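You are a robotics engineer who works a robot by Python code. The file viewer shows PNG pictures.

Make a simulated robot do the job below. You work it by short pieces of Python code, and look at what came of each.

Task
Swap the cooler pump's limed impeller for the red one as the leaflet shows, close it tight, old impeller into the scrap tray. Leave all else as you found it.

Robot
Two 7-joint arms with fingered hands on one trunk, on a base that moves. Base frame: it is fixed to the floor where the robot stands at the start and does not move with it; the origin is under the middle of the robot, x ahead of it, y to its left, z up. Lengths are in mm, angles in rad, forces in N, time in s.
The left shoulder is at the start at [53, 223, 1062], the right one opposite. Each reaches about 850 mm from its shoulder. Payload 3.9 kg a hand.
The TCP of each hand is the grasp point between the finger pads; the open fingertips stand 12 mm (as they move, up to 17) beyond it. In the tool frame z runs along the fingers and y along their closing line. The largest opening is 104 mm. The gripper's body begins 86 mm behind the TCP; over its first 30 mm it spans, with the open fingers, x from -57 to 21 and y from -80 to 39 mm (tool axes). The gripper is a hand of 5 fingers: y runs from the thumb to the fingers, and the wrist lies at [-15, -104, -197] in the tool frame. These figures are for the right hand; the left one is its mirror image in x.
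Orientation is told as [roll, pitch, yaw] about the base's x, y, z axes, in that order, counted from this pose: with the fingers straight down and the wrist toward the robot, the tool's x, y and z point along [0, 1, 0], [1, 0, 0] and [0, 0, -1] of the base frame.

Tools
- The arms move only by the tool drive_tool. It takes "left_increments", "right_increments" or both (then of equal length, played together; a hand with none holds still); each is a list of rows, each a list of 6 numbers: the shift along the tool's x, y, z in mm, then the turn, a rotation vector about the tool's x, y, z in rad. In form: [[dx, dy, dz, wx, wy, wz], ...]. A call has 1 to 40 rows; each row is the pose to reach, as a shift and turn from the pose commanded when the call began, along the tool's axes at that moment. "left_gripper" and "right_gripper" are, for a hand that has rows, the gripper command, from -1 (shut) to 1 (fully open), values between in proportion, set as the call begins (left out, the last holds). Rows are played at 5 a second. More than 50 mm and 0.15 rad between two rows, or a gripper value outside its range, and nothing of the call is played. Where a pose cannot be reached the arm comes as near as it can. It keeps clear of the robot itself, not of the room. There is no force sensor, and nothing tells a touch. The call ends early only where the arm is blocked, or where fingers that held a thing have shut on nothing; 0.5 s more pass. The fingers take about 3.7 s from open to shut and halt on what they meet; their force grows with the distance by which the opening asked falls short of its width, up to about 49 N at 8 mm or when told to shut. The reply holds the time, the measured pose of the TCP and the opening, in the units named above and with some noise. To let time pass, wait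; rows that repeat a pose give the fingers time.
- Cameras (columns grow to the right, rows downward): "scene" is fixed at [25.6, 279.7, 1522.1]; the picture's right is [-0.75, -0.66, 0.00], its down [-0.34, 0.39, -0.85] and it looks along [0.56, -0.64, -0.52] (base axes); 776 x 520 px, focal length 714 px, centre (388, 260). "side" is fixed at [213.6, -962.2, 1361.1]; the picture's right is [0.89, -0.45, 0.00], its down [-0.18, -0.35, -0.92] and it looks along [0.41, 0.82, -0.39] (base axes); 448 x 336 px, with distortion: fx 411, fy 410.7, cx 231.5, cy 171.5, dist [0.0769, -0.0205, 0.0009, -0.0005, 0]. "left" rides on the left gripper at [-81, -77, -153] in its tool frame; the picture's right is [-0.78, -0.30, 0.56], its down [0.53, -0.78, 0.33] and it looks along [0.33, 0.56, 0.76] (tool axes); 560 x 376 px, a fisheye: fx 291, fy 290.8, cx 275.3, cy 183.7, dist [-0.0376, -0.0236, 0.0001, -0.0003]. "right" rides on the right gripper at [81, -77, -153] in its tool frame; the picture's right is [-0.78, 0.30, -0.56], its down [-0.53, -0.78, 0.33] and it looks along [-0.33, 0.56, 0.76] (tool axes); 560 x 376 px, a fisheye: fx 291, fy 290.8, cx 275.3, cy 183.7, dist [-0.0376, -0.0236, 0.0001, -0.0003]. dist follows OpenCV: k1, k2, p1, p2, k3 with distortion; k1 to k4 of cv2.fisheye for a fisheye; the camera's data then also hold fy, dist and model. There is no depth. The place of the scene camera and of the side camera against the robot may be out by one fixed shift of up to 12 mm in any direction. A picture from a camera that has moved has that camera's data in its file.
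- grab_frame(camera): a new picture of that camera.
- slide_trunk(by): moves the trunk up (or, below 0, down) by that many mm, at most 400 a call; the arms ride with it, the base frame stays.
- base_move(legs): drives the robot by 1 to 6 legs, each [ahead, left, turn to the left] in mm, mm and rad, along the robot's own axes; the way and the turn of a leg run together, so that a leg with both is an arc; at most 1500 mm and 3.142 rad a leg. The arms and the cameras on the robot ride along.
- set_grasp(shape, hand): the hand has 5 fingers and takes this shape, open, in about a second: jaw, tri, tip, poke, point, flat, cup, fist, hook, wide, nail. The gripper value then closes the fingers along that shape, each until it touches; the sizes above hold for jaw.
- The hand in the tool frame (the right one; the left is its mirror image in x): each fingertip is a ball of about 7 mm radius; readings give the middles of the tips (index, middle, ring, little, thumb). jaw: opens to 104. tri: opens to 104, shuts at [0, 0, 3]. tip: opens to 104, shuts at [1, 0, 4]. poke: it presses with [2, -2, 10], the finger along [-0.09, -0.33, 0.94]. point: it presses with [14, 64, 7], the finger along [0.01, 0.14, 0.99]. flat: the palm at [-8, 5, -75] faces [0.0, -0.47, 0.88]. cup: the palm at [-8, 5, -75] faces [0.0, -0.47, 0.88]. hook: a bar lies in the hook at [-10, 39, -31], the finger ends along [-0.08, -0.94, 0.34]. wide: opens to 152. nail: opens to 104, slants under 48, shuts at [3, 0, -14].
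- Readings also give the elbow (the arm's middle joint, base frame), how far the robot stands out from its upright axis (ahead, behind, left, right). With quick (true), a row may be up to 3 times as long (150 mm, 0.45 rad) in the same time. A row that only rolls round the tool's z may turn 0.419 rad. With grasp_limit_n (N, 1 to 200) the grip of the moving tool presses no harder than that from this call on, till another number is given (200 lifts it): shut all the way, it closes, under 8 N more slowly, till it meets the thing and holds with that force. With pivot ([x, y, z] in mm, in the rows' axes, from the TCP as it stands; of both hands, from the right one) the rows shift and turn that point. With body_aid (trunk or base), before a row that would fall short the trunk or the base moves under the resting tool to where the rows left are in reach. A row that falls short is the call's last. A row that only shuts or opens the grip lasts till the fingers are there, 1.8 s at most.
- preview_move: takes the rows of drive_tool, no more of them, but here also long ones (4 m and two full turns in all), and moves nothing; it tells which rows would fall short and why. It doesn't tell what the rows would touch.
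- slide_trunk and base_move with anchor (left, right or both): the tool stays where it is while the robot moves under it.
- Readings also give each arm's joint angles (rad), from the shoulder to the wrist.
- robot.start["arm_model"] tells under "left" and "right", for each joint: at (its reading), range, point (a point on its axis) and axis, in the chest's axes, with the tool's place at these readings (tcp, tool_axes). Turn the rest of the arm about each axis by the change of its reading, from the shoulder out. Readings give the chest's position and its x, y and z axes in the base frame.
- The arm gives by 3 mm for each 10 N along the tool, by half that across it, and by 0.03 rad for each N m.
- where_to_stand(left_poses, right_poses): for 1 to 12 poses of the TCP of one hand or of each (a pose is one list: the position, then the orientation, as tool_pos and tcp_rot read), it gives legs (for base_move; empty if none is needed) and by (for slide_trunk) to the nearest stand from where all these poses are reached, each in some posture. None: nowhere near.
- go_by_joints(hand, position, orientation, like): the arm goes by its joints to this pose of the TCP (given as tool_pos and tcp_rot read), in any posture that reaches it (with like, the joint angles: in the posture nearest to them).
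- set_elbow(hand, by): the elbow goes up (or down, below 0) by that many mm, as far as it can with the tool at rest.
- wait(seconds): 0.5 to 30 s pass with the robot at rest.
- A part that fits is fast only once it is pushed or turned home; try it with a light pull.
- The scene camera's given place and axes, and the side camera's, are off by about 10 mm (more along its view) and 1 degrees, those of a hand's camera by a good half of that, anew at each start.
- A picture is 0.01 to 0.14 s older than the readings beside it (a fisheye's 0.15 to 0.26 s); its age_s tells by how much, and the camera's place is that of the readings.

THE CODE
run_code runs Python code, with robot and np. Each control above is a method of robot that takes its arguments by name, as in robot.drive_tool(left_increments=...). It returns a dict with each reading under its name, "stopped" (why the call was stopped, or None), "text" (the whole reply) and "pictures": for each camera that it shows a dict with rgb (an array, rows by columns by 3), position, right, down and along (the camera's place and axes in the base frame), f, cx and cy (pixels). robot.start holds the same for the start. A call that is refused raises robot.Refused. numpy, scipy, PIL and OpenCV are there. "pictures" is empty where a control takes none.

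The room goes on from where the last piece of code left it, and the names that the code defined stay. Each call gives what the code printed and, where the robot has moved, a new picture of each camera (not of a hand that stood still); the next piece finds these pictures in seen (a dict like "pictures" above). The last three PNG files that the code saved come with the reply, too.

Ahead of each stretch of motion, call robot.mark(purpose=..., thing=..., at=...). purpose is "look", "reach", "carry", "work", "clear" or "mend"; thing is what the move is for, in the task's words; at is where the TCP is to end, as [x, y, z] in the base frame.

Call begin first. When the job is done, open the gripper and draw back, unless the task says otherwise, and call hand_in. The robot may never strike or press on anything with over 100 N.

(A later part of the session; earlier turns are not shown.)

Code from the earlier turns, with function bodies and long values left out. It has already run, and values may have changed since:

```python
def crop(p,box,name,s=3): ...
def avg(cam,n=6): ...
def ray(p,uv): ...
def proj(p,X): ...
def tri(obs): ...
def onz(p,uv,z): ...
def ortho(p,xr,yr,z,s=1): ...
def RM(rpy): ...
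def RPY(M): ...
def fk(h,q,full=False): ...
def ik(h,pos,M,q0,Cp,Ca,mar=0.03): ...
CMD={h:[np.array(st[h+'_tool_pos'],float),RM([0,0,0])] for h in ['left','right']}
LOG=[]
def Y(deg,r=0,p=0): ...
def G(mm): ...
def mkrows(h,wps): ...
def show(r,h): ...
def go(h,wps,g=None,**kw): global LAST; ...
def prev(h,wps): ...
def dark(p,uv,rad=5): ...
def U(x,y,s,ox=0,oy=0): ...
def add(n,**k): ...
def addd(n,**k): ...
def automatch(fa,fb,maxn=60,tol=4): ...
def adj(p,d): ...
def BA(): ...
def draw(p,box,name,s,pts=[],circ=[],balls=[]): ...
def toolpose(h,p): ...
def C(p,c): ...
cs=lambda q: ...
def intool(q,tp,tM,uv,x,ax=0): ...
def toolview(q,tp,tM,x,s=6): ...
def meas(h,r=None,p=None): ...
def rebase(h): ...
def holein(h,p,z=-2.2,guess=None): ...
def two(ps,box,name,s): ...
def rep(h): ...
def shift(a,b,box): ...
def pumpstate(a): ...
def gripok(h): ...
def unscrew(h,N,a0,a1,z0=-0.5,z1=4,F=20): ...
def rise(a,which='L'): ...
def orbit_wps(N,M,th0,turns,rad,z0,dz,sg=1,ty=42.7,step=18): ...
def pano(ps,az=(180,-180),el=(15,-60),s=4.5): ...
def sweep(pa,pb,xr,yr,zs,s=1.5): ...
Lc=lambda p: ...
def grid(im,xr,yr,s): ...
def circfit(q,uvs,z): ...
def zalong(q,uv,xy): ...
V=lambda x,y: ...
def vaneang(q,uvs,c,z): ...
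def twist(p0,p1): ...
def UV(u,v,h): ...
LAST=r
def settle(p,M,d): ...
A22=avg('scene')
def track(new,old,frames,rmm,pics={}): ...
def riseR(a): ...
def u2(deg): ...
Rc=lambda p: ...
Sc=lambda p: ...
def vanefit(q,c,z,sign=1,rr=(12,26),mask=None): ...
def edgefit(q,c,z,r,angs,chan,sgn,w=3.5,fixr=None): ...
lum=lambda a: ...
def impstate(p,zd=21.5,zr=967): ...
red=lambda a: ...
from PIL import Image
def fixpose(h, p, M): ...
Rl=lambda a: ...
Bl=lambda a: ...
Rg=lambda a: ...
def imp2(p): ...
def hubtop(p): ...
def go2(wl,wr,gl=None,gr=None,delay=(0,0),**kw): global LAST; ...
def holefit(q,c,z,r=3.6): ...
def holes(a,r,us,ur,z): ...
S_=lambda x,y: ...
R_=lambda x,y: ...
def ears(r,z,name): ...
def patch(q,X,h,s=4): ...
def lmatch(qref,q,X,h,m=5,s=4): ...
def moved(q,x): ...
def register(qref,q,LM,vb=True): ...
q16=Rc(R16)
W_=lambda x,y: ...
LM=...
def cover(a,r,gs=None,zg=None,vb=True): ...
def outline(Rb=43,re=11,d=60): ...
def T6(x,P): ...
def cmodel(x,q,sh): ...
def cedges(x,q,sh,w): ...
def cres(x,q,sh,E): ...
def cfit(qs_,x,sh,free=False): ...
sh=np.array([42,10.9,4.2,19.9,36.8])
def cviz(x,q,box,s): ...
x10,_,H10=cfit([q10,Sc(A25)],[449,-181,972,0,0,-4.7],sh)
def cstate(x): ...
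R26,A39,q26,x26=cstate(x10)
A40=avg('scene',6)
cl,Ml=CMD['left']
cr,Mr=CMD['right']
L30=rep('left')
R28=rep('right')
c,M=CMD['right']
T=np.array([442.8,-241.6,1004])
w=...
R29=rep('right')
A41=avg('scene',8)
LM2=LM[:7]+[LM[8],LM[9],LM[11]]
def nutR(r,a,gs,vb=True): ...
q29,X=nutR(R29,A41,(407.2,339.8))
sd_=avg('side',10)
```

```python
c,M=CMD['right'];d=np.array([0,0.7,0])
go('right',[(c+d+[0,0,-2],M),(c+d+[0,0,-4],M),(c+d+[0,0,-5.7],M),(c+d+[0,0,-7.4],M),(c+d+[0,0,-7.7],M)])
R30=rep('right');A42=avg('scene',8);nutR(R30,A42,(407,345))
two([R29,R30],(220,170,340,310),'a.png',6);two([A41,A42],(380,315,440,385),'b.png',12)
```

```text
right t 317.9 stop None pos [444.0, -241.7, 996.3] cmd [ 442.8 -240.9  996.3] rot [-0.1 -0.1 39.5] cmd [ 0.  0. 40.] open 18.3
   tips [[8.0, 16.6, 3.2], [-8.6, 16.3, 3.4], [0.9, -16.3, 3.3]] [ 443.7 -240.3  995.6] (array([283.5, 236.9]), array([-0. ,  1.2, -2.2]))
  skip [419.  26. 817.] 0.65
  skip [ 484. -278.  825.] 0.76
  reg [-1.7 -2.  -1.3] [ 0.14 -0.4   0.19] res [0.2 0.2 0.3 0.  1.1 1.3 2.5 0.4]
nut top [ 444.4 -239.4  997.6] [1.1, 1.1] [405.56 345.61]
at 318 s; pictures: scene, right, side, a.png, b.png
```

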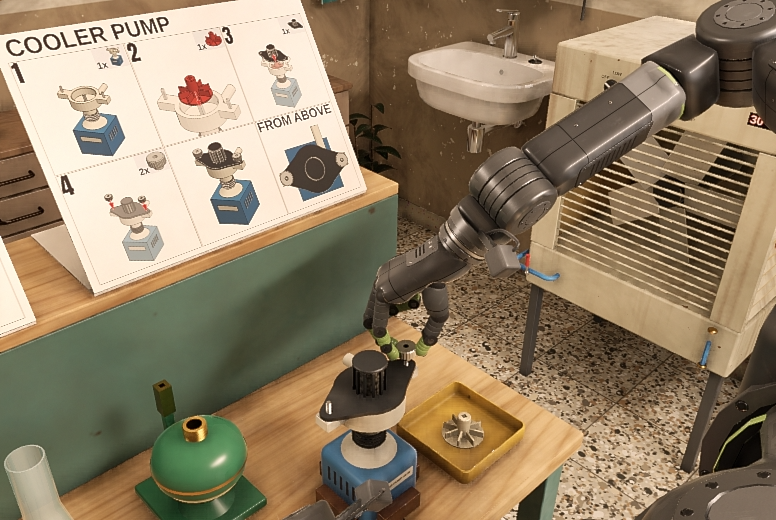

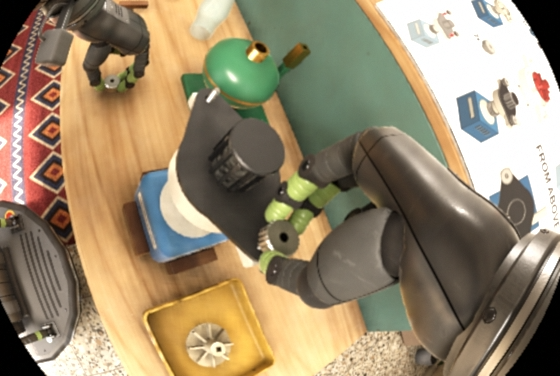

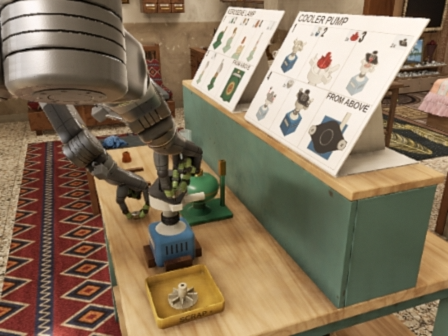

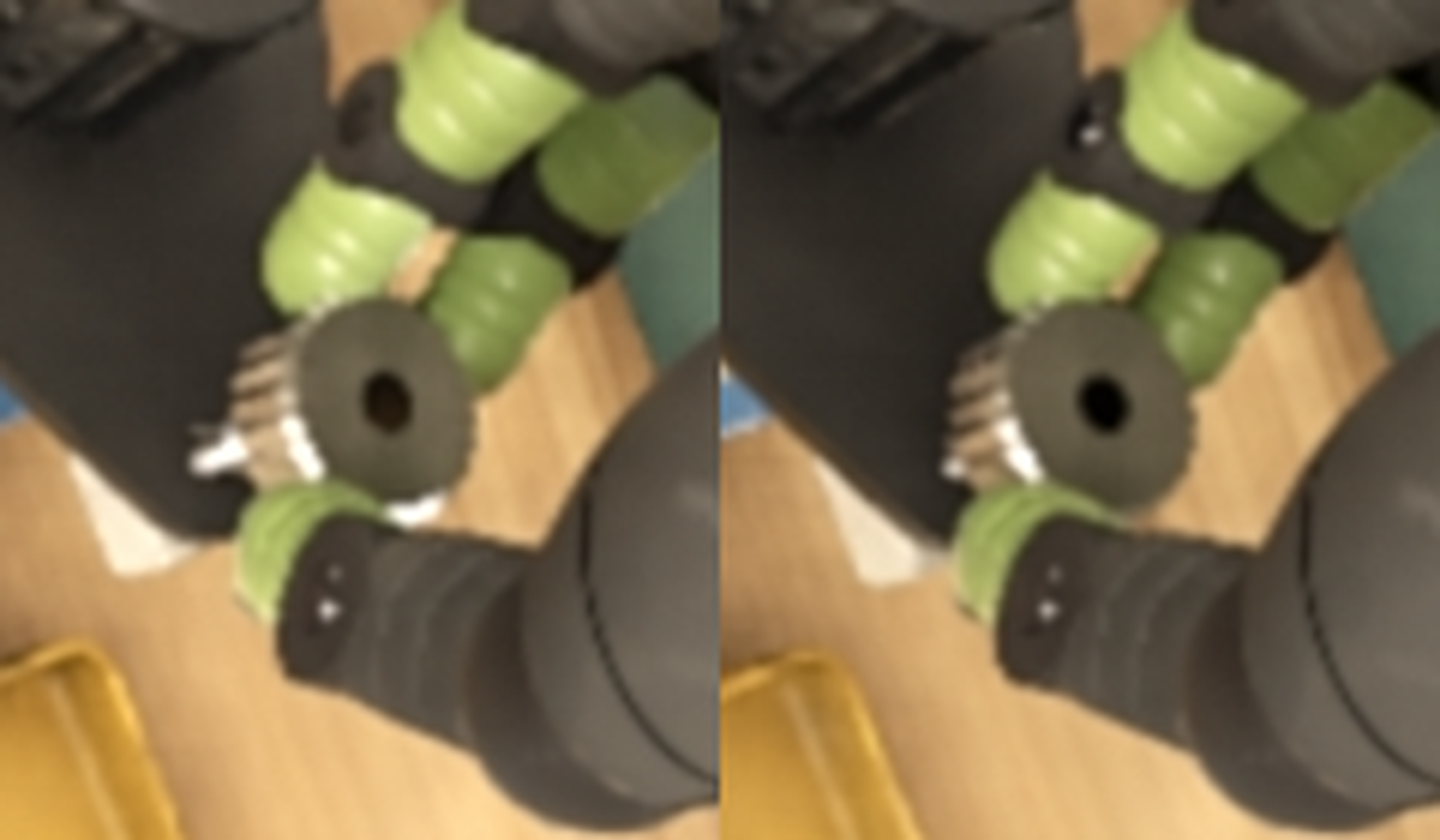

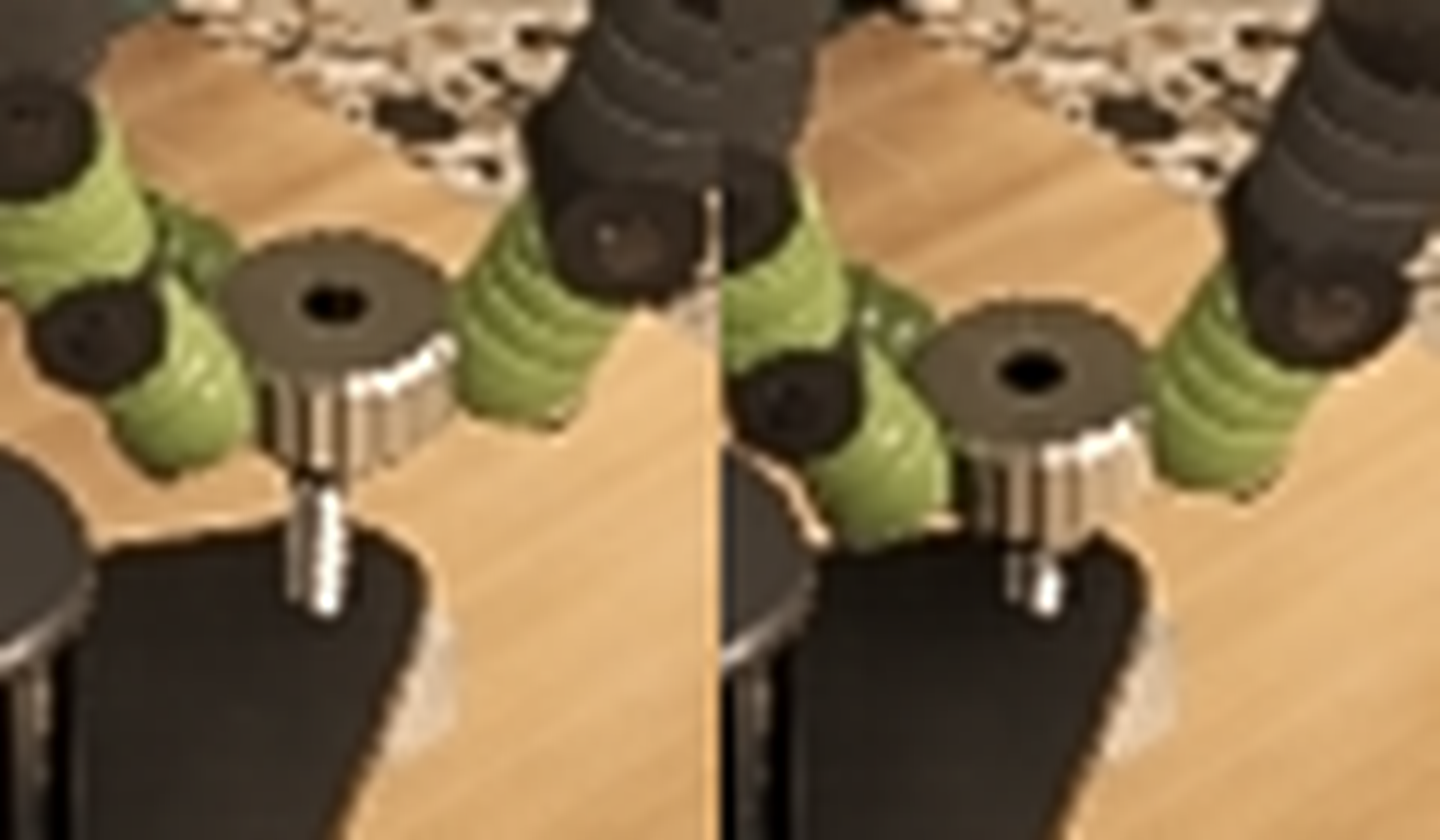

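```python
c,M=CMD['right'];d=np.array([-0.5,-0.4,0])
go('right',[(c+d+[0,0,-2],M),(c+d+[0,0,-4],M),(c+d+[0,0,-5.7],M),(c+d+[0,0,-6.0],M)])
def hR(a,g=None):
    k=shift(A41,a,(354,358,388,392));u=dark(a,g or (406.3,349.5),4);h=(351.8-u[1]+k[1])/0.66
    print('   nutR above tight',round(h,1),np.round(u,2),'knob',k);return h
R31=rep('right');A43=avg('scene',8);hR(A43)
two([R30,R31],(220,170,340,310),'a.png',6);two([A42,A43],(380,315,440,385),'b.png',12)
```

```text
right t 319.0 stop None pos [442.8, -240.5, 990.1] cmd [ 442.3 -241.3  990.3] rot [-0.1 -0.1 39.5] cmd [ 0.  0. 40.] open 18.1
   tips [[8.0, 16.6, 3.2], [-8.6, 16.3, 3.4], [0.1, -15.8, 3.1]] [ 443.2 -240.7  989.5] (array([283.8, 237.6]), array([-0.4,  0.9, -2.2]))
   nutR above tight 4.2 [406.63 349.  ] knob (0.0, 0.0, 0.93)
at 319 s; pictures: scene, right, side, a.png, b.png
```

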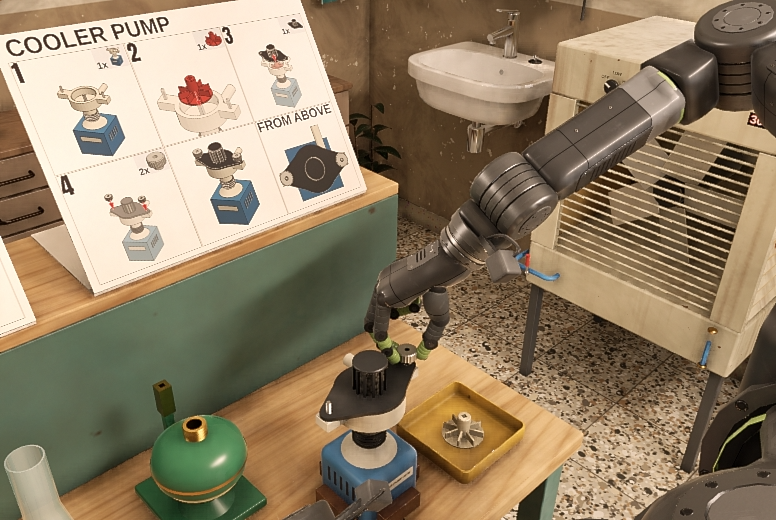

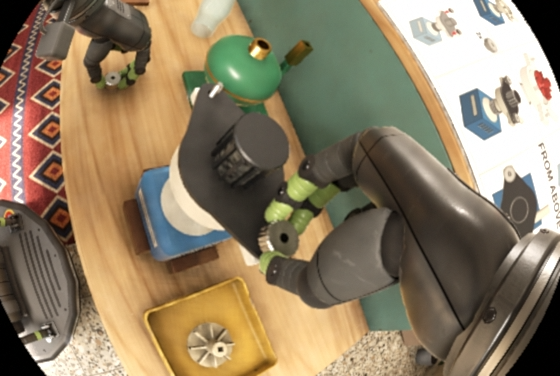

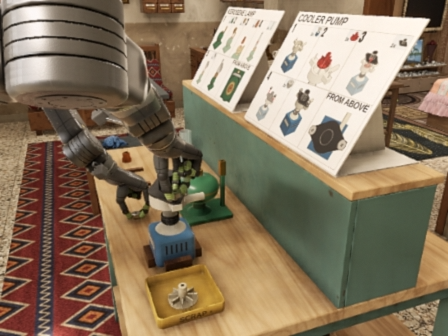

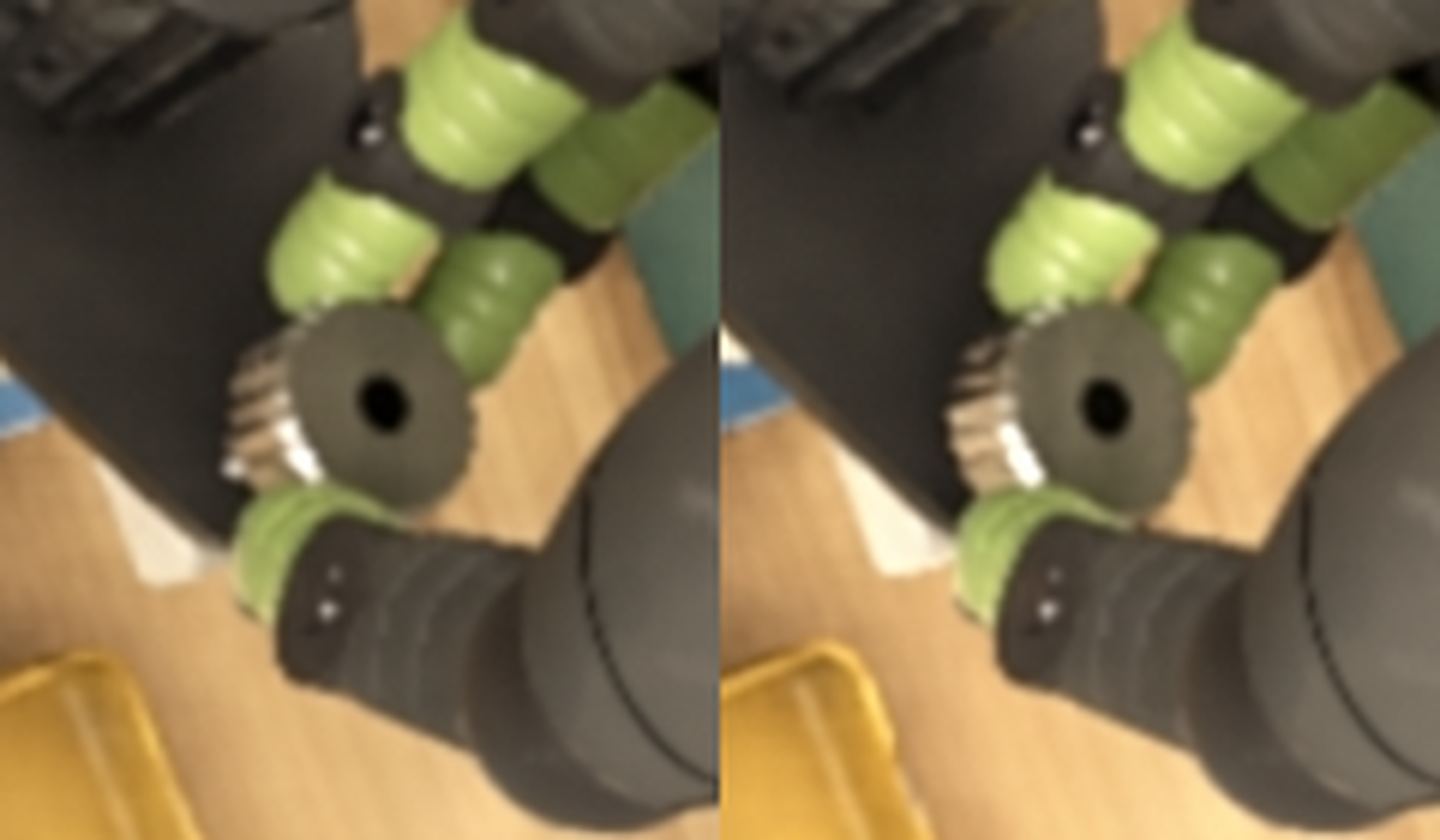

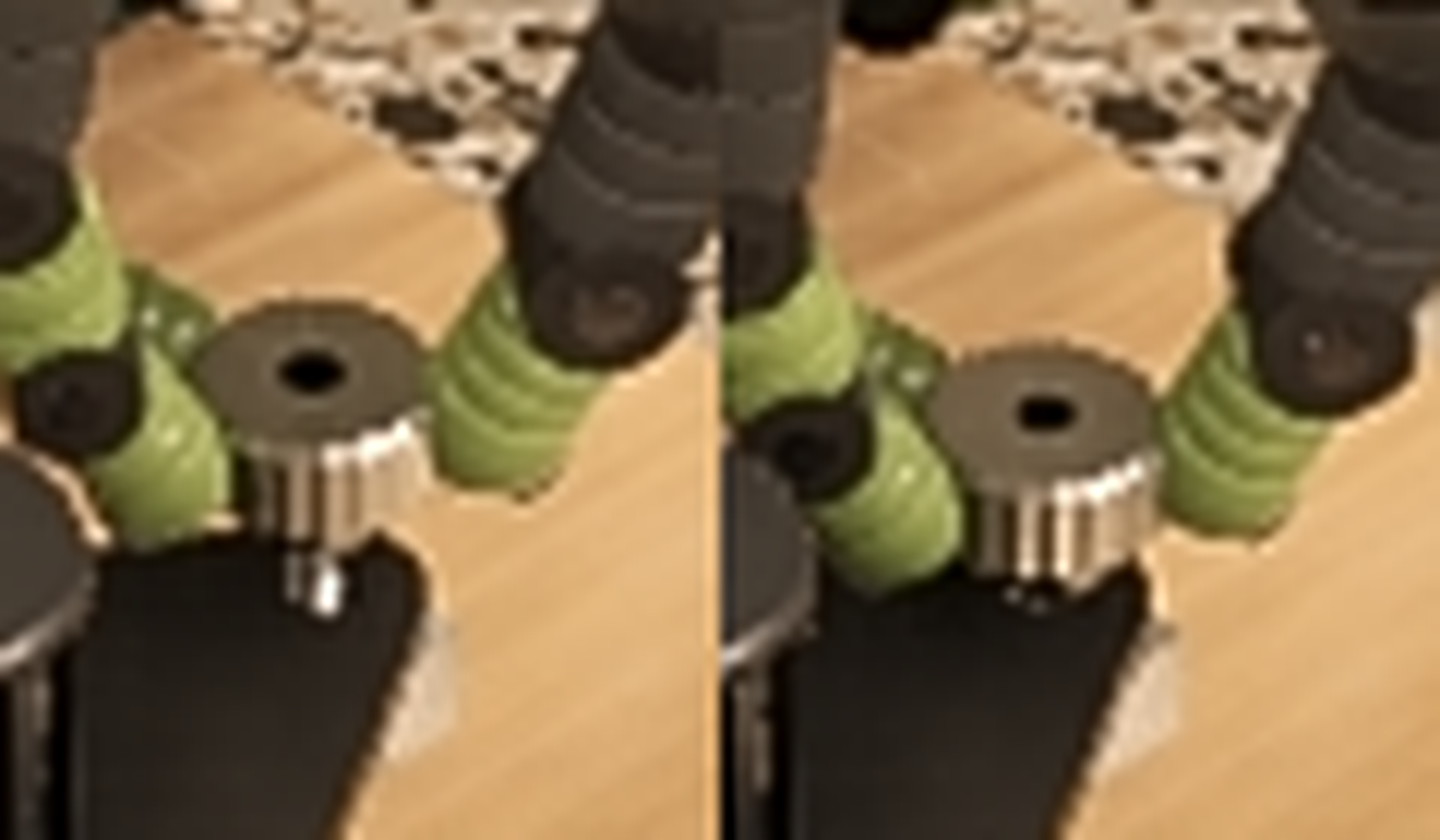

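```python
c,M=CMD['right']
robot.mark(purpose='work',thing='right knurled nut: screw down',at=[443,-240,987])
go('right',[(c+[0,0,-1.2],Y(32),35,0.15),(c+[0,0,-1.9],Y(-55),35,0.26),(c+[0,0,-1.6],Y(-55))])
R32=rep('right');A44=avg('scene',8)
two([R31,R32],(220,170,340,310),'a.png',6);two([A43,A44],(380,315,440,385),'b.png',12)
hR(A44)
for i in range(92,100): print(LOG[i][1], LOG[i][1]-LOG[i][2][:,1]*42.7)
```

```text
right t 320.7 stop None pos [441.6, -239.6, 988.9] cmd [ 442.3 -241.3  988.7] rot [  0.2   0.2 -55.1] cmd [  0.   0. -55.] open 18.0
   tips [[8.2, 15.2, 4.4], [-7.8, 16.3, 3.2], [0.1, -15.8, 3.1]] [ 441.9 -240.   988.9] (array([283.9, 237.2]), array([-0.4,  1.2, -2.2]))
   nutR above tight 5.5 [400.33 347.97] knob (0.2, -0.2, 0.9)
[ 442.00568422 -239.82526507  985.9376439 ] [ 401.88080931 -254.42952519  985.9376439 ]
[ 461.45732147 -232.7454481   985.9376439 ] [ 421.33244656 -247.34970822  985.9376439 ]
[ 475.3139539  -239.26960248  987.1376439 ] [ 435.18907899 -253.8738626   987.1376439 ]
[ 475.52526303 -238.81644859  988.1376439 ] [ 435.40038812 -253.42070871  988.1376439 ]
[ 475.52526303 -238.81644859  989.1376439 ] [ 435.40038812 -253.42070871  989.1376439 ]
[ 475.52526303 -238.81644859  989.6376439 ] [ 435.40038812 -253.42070871  989.6376439 ]
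[ 475.52526303 -238.81644859  990.3376439 ] [ 435.40038812 -253.42070871  990.3376439 ]
[ 441.74382926 -240.76050735  989.7376439 ] [ 399.69253821 -248.17528454  989.7376439 ]
at 321 s; pictures: scene, right, side, a.png, b.png
```

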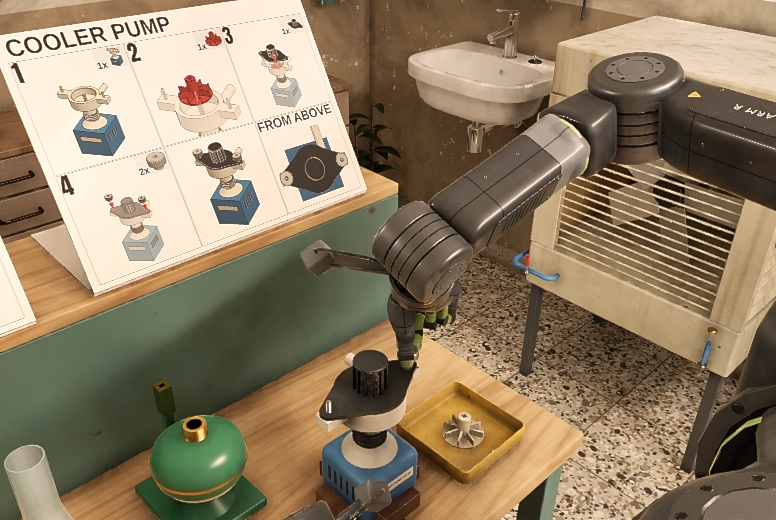

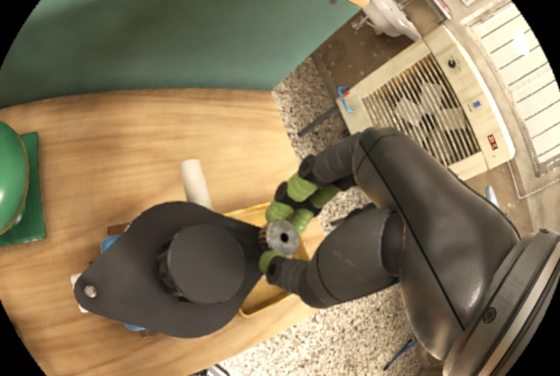

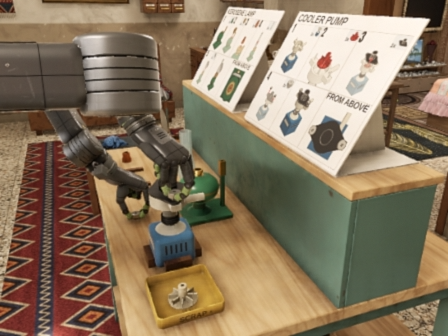

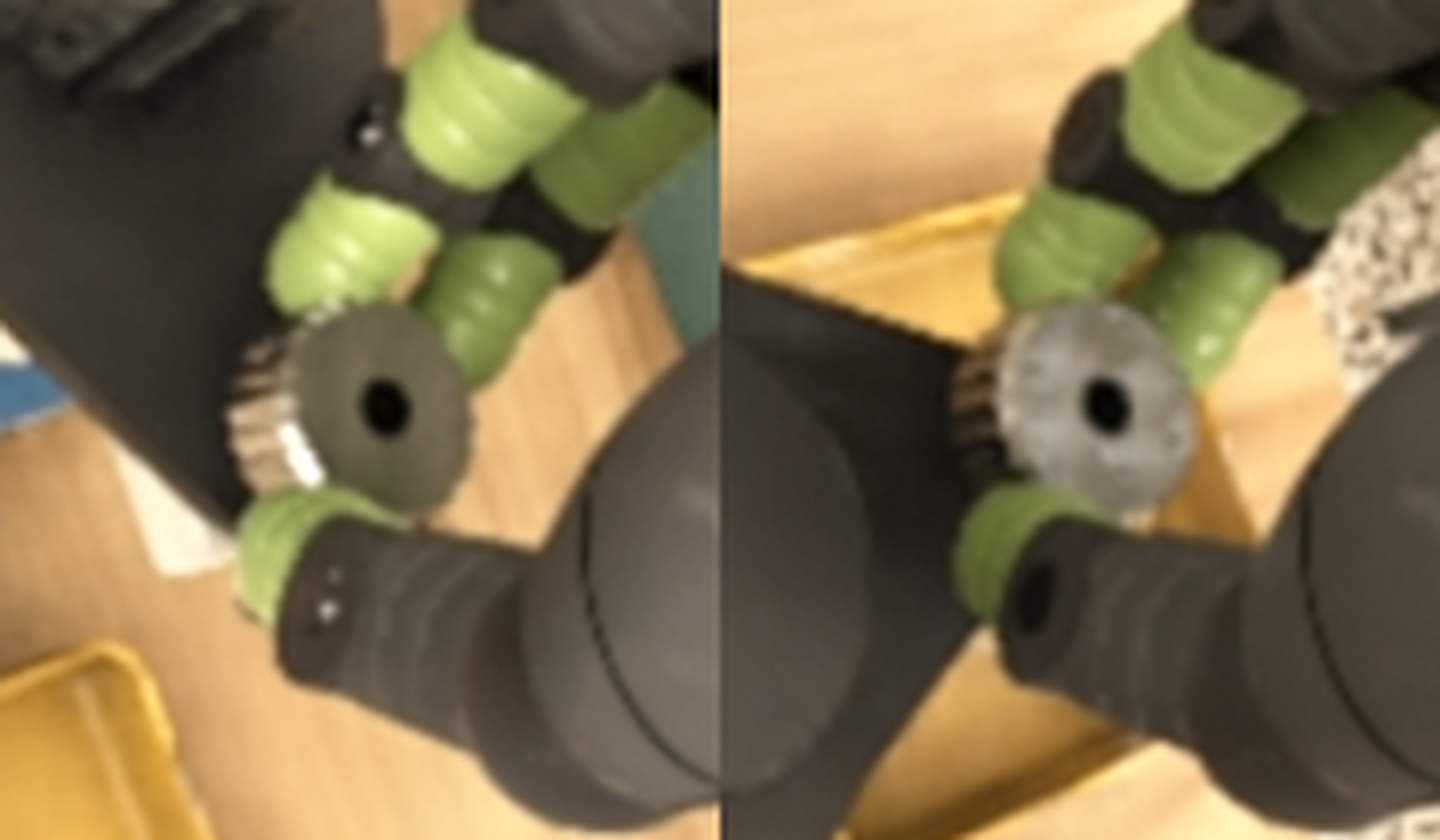

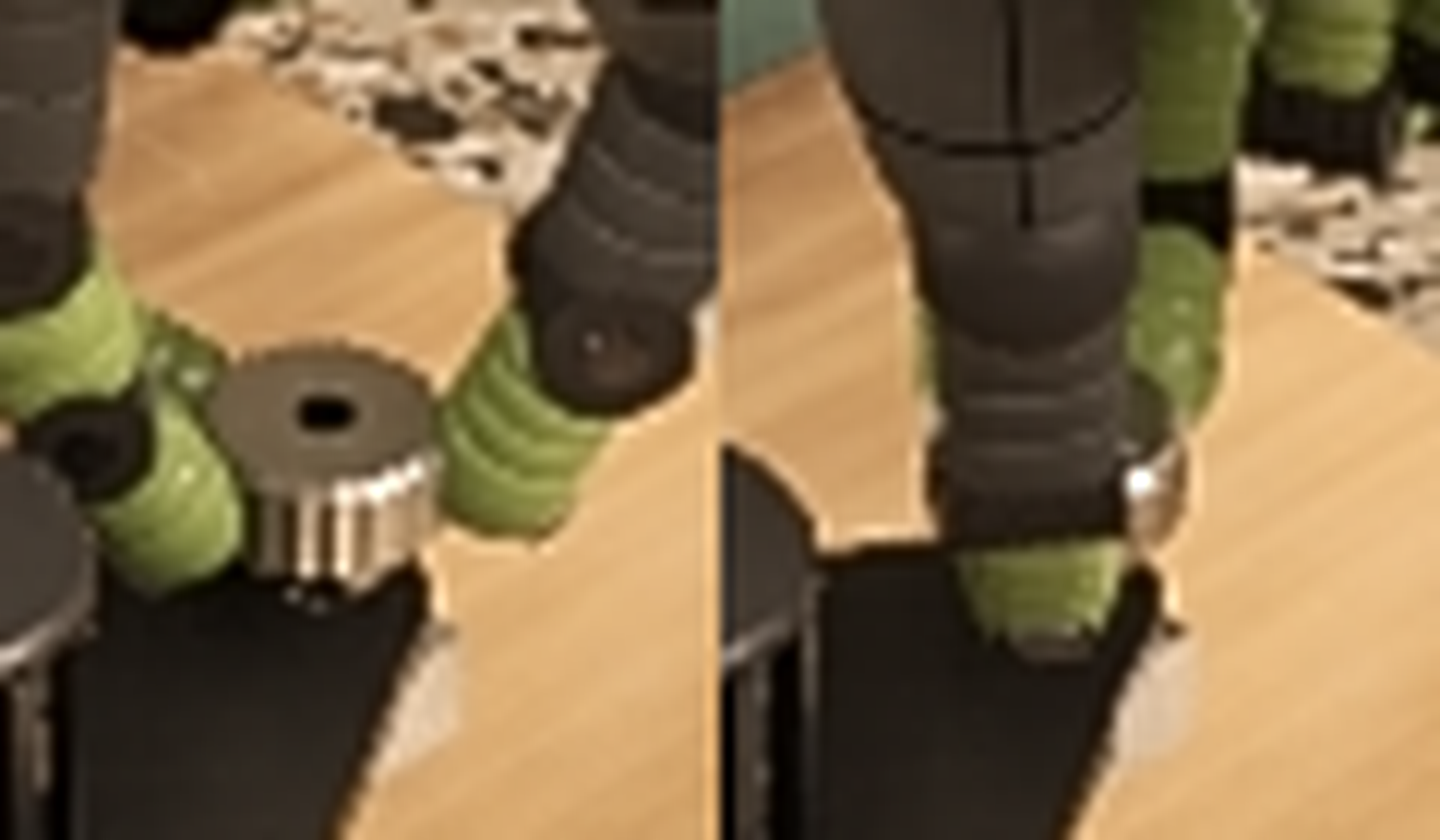

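```python
c,M=CMD['right'];N=np.array([441.9,-240.6,0.]);Mo=Y(20)
go('right',[(c,M)]*3+[(N+Mo[:,1]*(42.7-22)+[0,0,989.6],Mo,35,0.148)],g=G(70))
A45=avg('scene',6);hR(A45);print(LAST['right_fingertips'][4])
w=orbit_wps(N,Mo,190,1.1,14.3,989.5,-0.9,sg=-1,step=18)
go('right',w)
A46=avg('scene',6);hR(A46);print(riseR(A45),riseR(A46))
two([A45,A46],(380,315,440,385),'b.png',12)
```

```text
right t 325.0 stop None pos [462.4, -231.7, 989.7] cmd [ 461.4 -233.5  989.6] rot [ 0.1  0.1 19.8] cmd [ 0.  0. 20.] open 69.9
   nutR above tight 3.5 [407.74 349.29] knob (0.2, -0.2, 0.93)
[0.0, -42.7, 2.9]
right t 330.0 stop None pos [469.0, -218.2, 988.4] cmd [ 469.2 -219.7  988.6] rot [ 0.   0.1 19.7] cmd [ 0.  0. 20.] open 69.1
   nutR above tight 2.3 [405.8 349.3] knob (-0.6, -1.0, 0.92)
(4.5, (1.0, 0.2, 0.96), (1.0, -2.8, 0.91)) (-2.7, (0.2, -0.8, 0.96), (4.6, 1.0, 0.51))
at 330 s; pictures: scene, right, side, b.png
```

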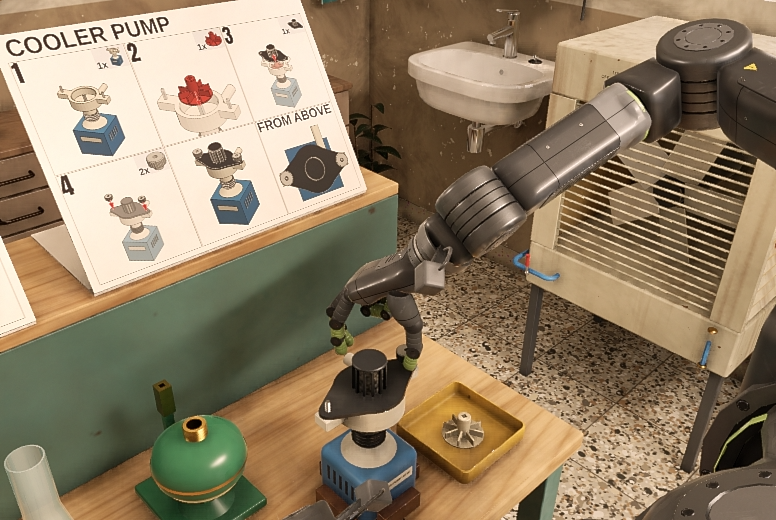

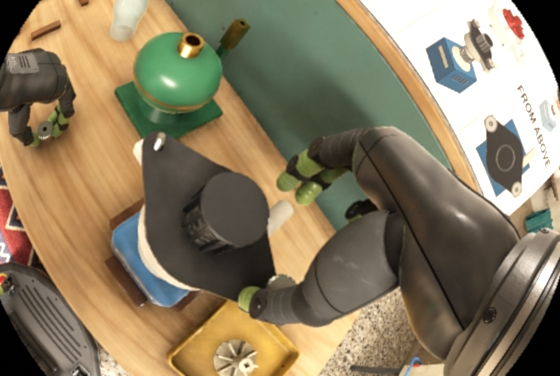

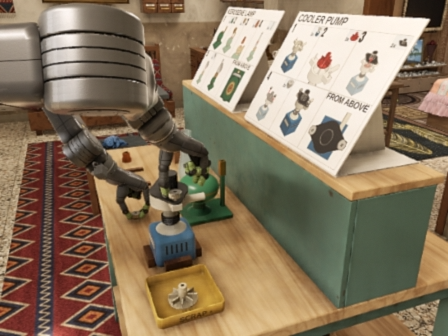

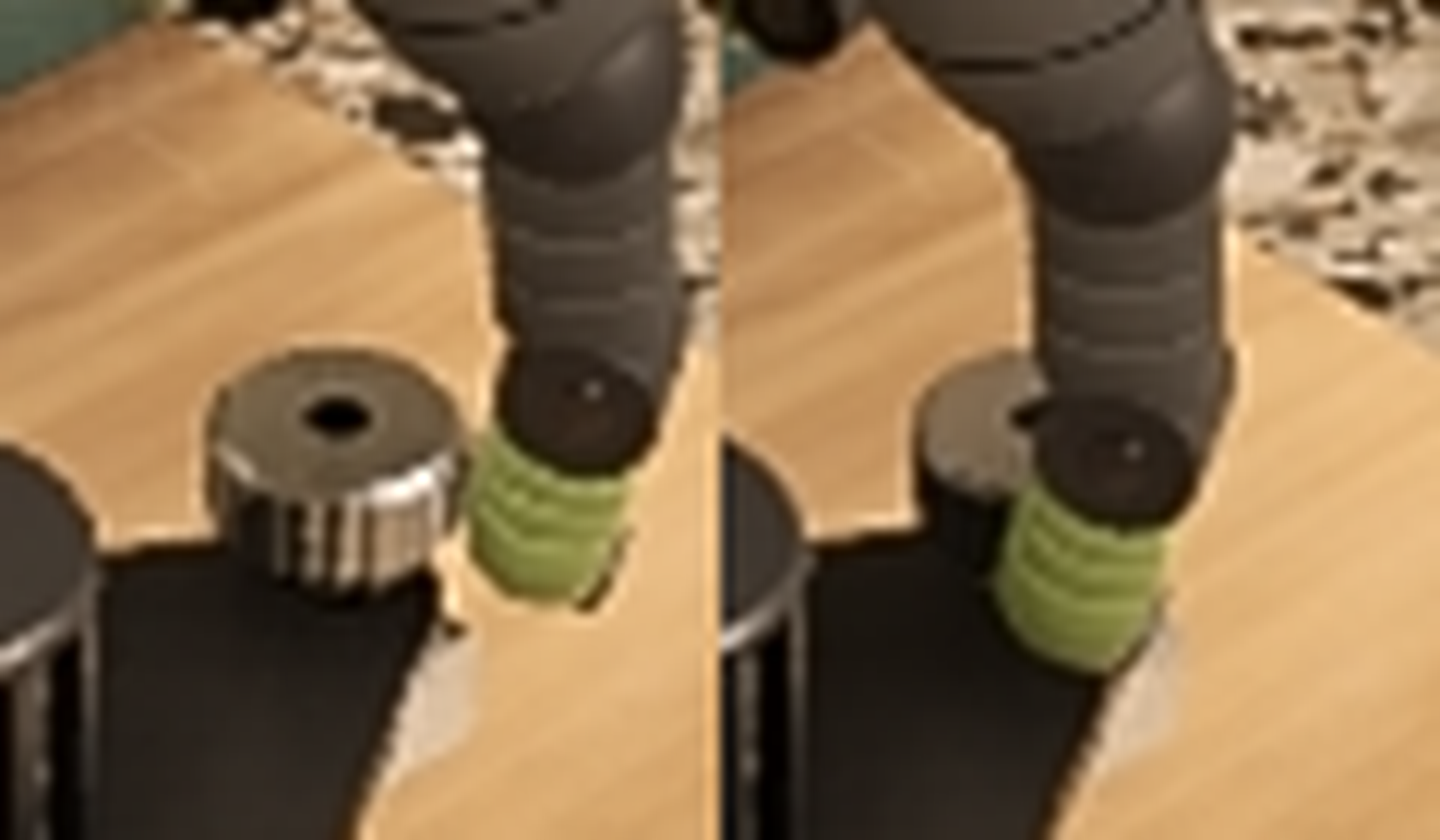

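```python
w=orbit_wps(N,Mo,154,1.75,14.3,988.6,-1.6,sg=-1,step=18)[1:]
go('right',w)
A47=avg('scene',6);hR(A47);print(riseR(A47))
two([A22,A45,A47],(380,315,440,385),'b.png',10)
```

```text
right t 337.6 stop None pos [479.0, -238.0, 991.6] cmd [ 475.8 -238.8  987. ] rot [-0.1  0.  19.6] cmd [ 0.  0. 20.] open 71.9
   nutR above tight -12.9 [406.82 348.3 ] knob (12.0, -12.0, 0.36)
(-14.8, (12.0, -12.0, 0.42), (-12.0, -2.2, 0.67))
at 338 s; pictures: scene, right, side, b.png
```

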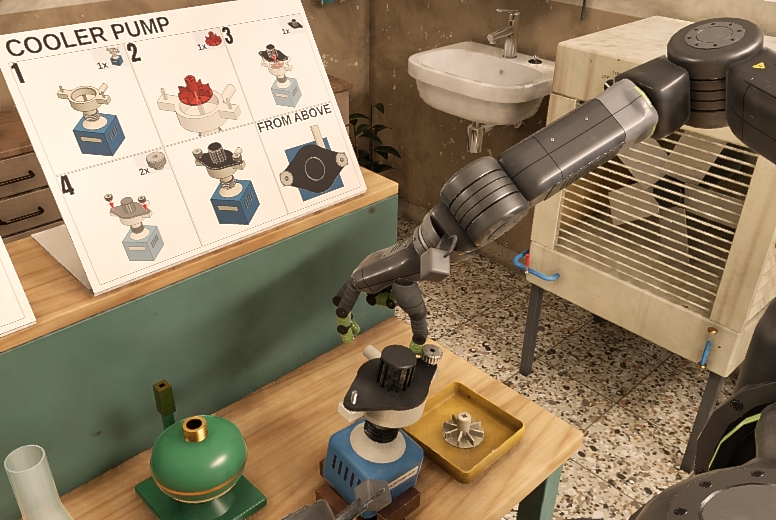

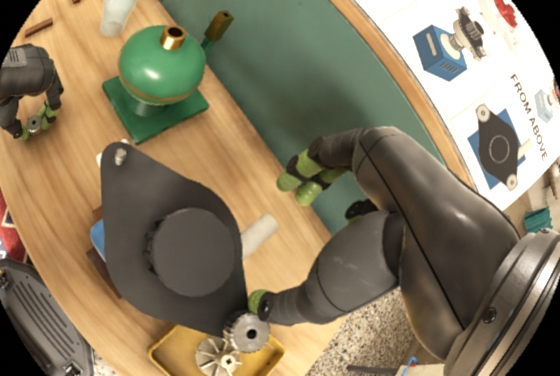

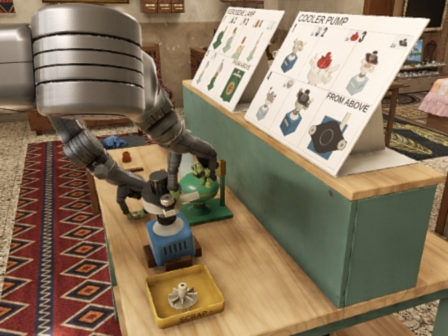

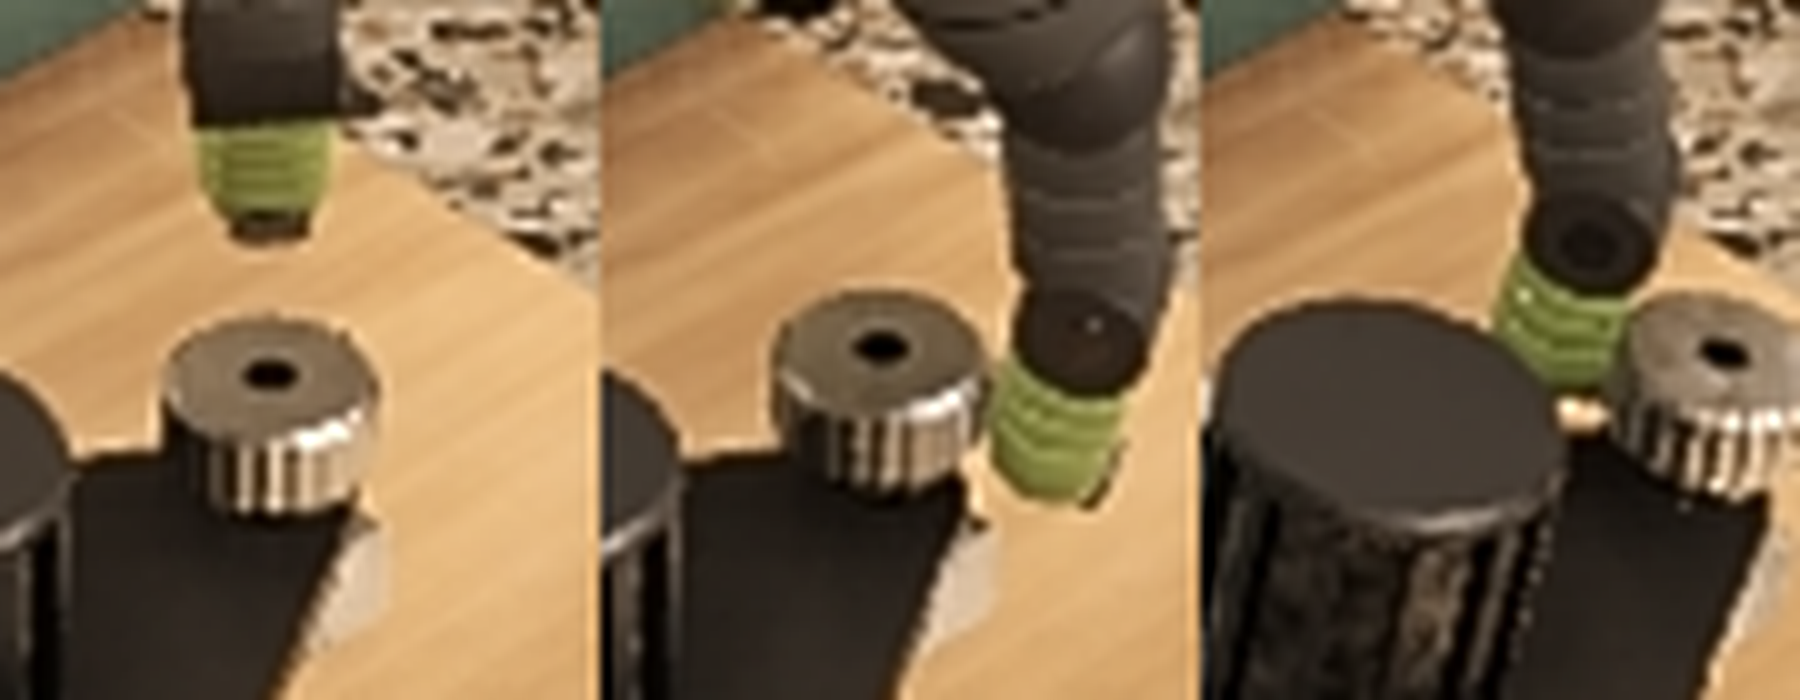

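```python
R33=avg('right',6);B33=avg('side',8);L33=avg('left',6)
X,e=tri([(Sc(A47),dark(A47,(432,350.3),4)),(Rc(R33),dark(R33,(251,334),6))]);print('nut',X,e)
print('stud L',tri([(Sc(A47),(354,393)),(Rc(R33),(121,154))]))
print('knob',tri([(Sc(A47),(398.6,355.5)),(Rc(R33),(193,252))]))
tp,tM=meas('right');print(tp,LAST['right_fingertips'],'thumb',tp+tM@LAST['right_fingertips'][4])
two([A45,A47],(300,290,460,520),'a.png',5)
crop(B33,(120,160,230,290),'b.png',8)
two([L30,L33],(380,0,560,160),'c.png',4.5)
```

```text
nut [ 419.  -256.5  995.9] [0.2, 0.2]
stud L (array([ 432.5, -139.4,  997.9]), [0.8, 0.8])
knob (array([ 421.7, -199.5, 1019.5]), [0.7, 0.7])
[ 479.24494328 -237.71406327  990.32848125] [[9.1, 42.4, 3.8], [-8.3, 42.6, 4.0], [-25.7, -6.9, -55.3], [-35.9, -9.5, -61.8], [-2.5, -40.6, 3.3]] thumb [ 441.85862467 -253.74147433  987.02919717]
at 338 s; pictures: a.png, b.png, c.png
```

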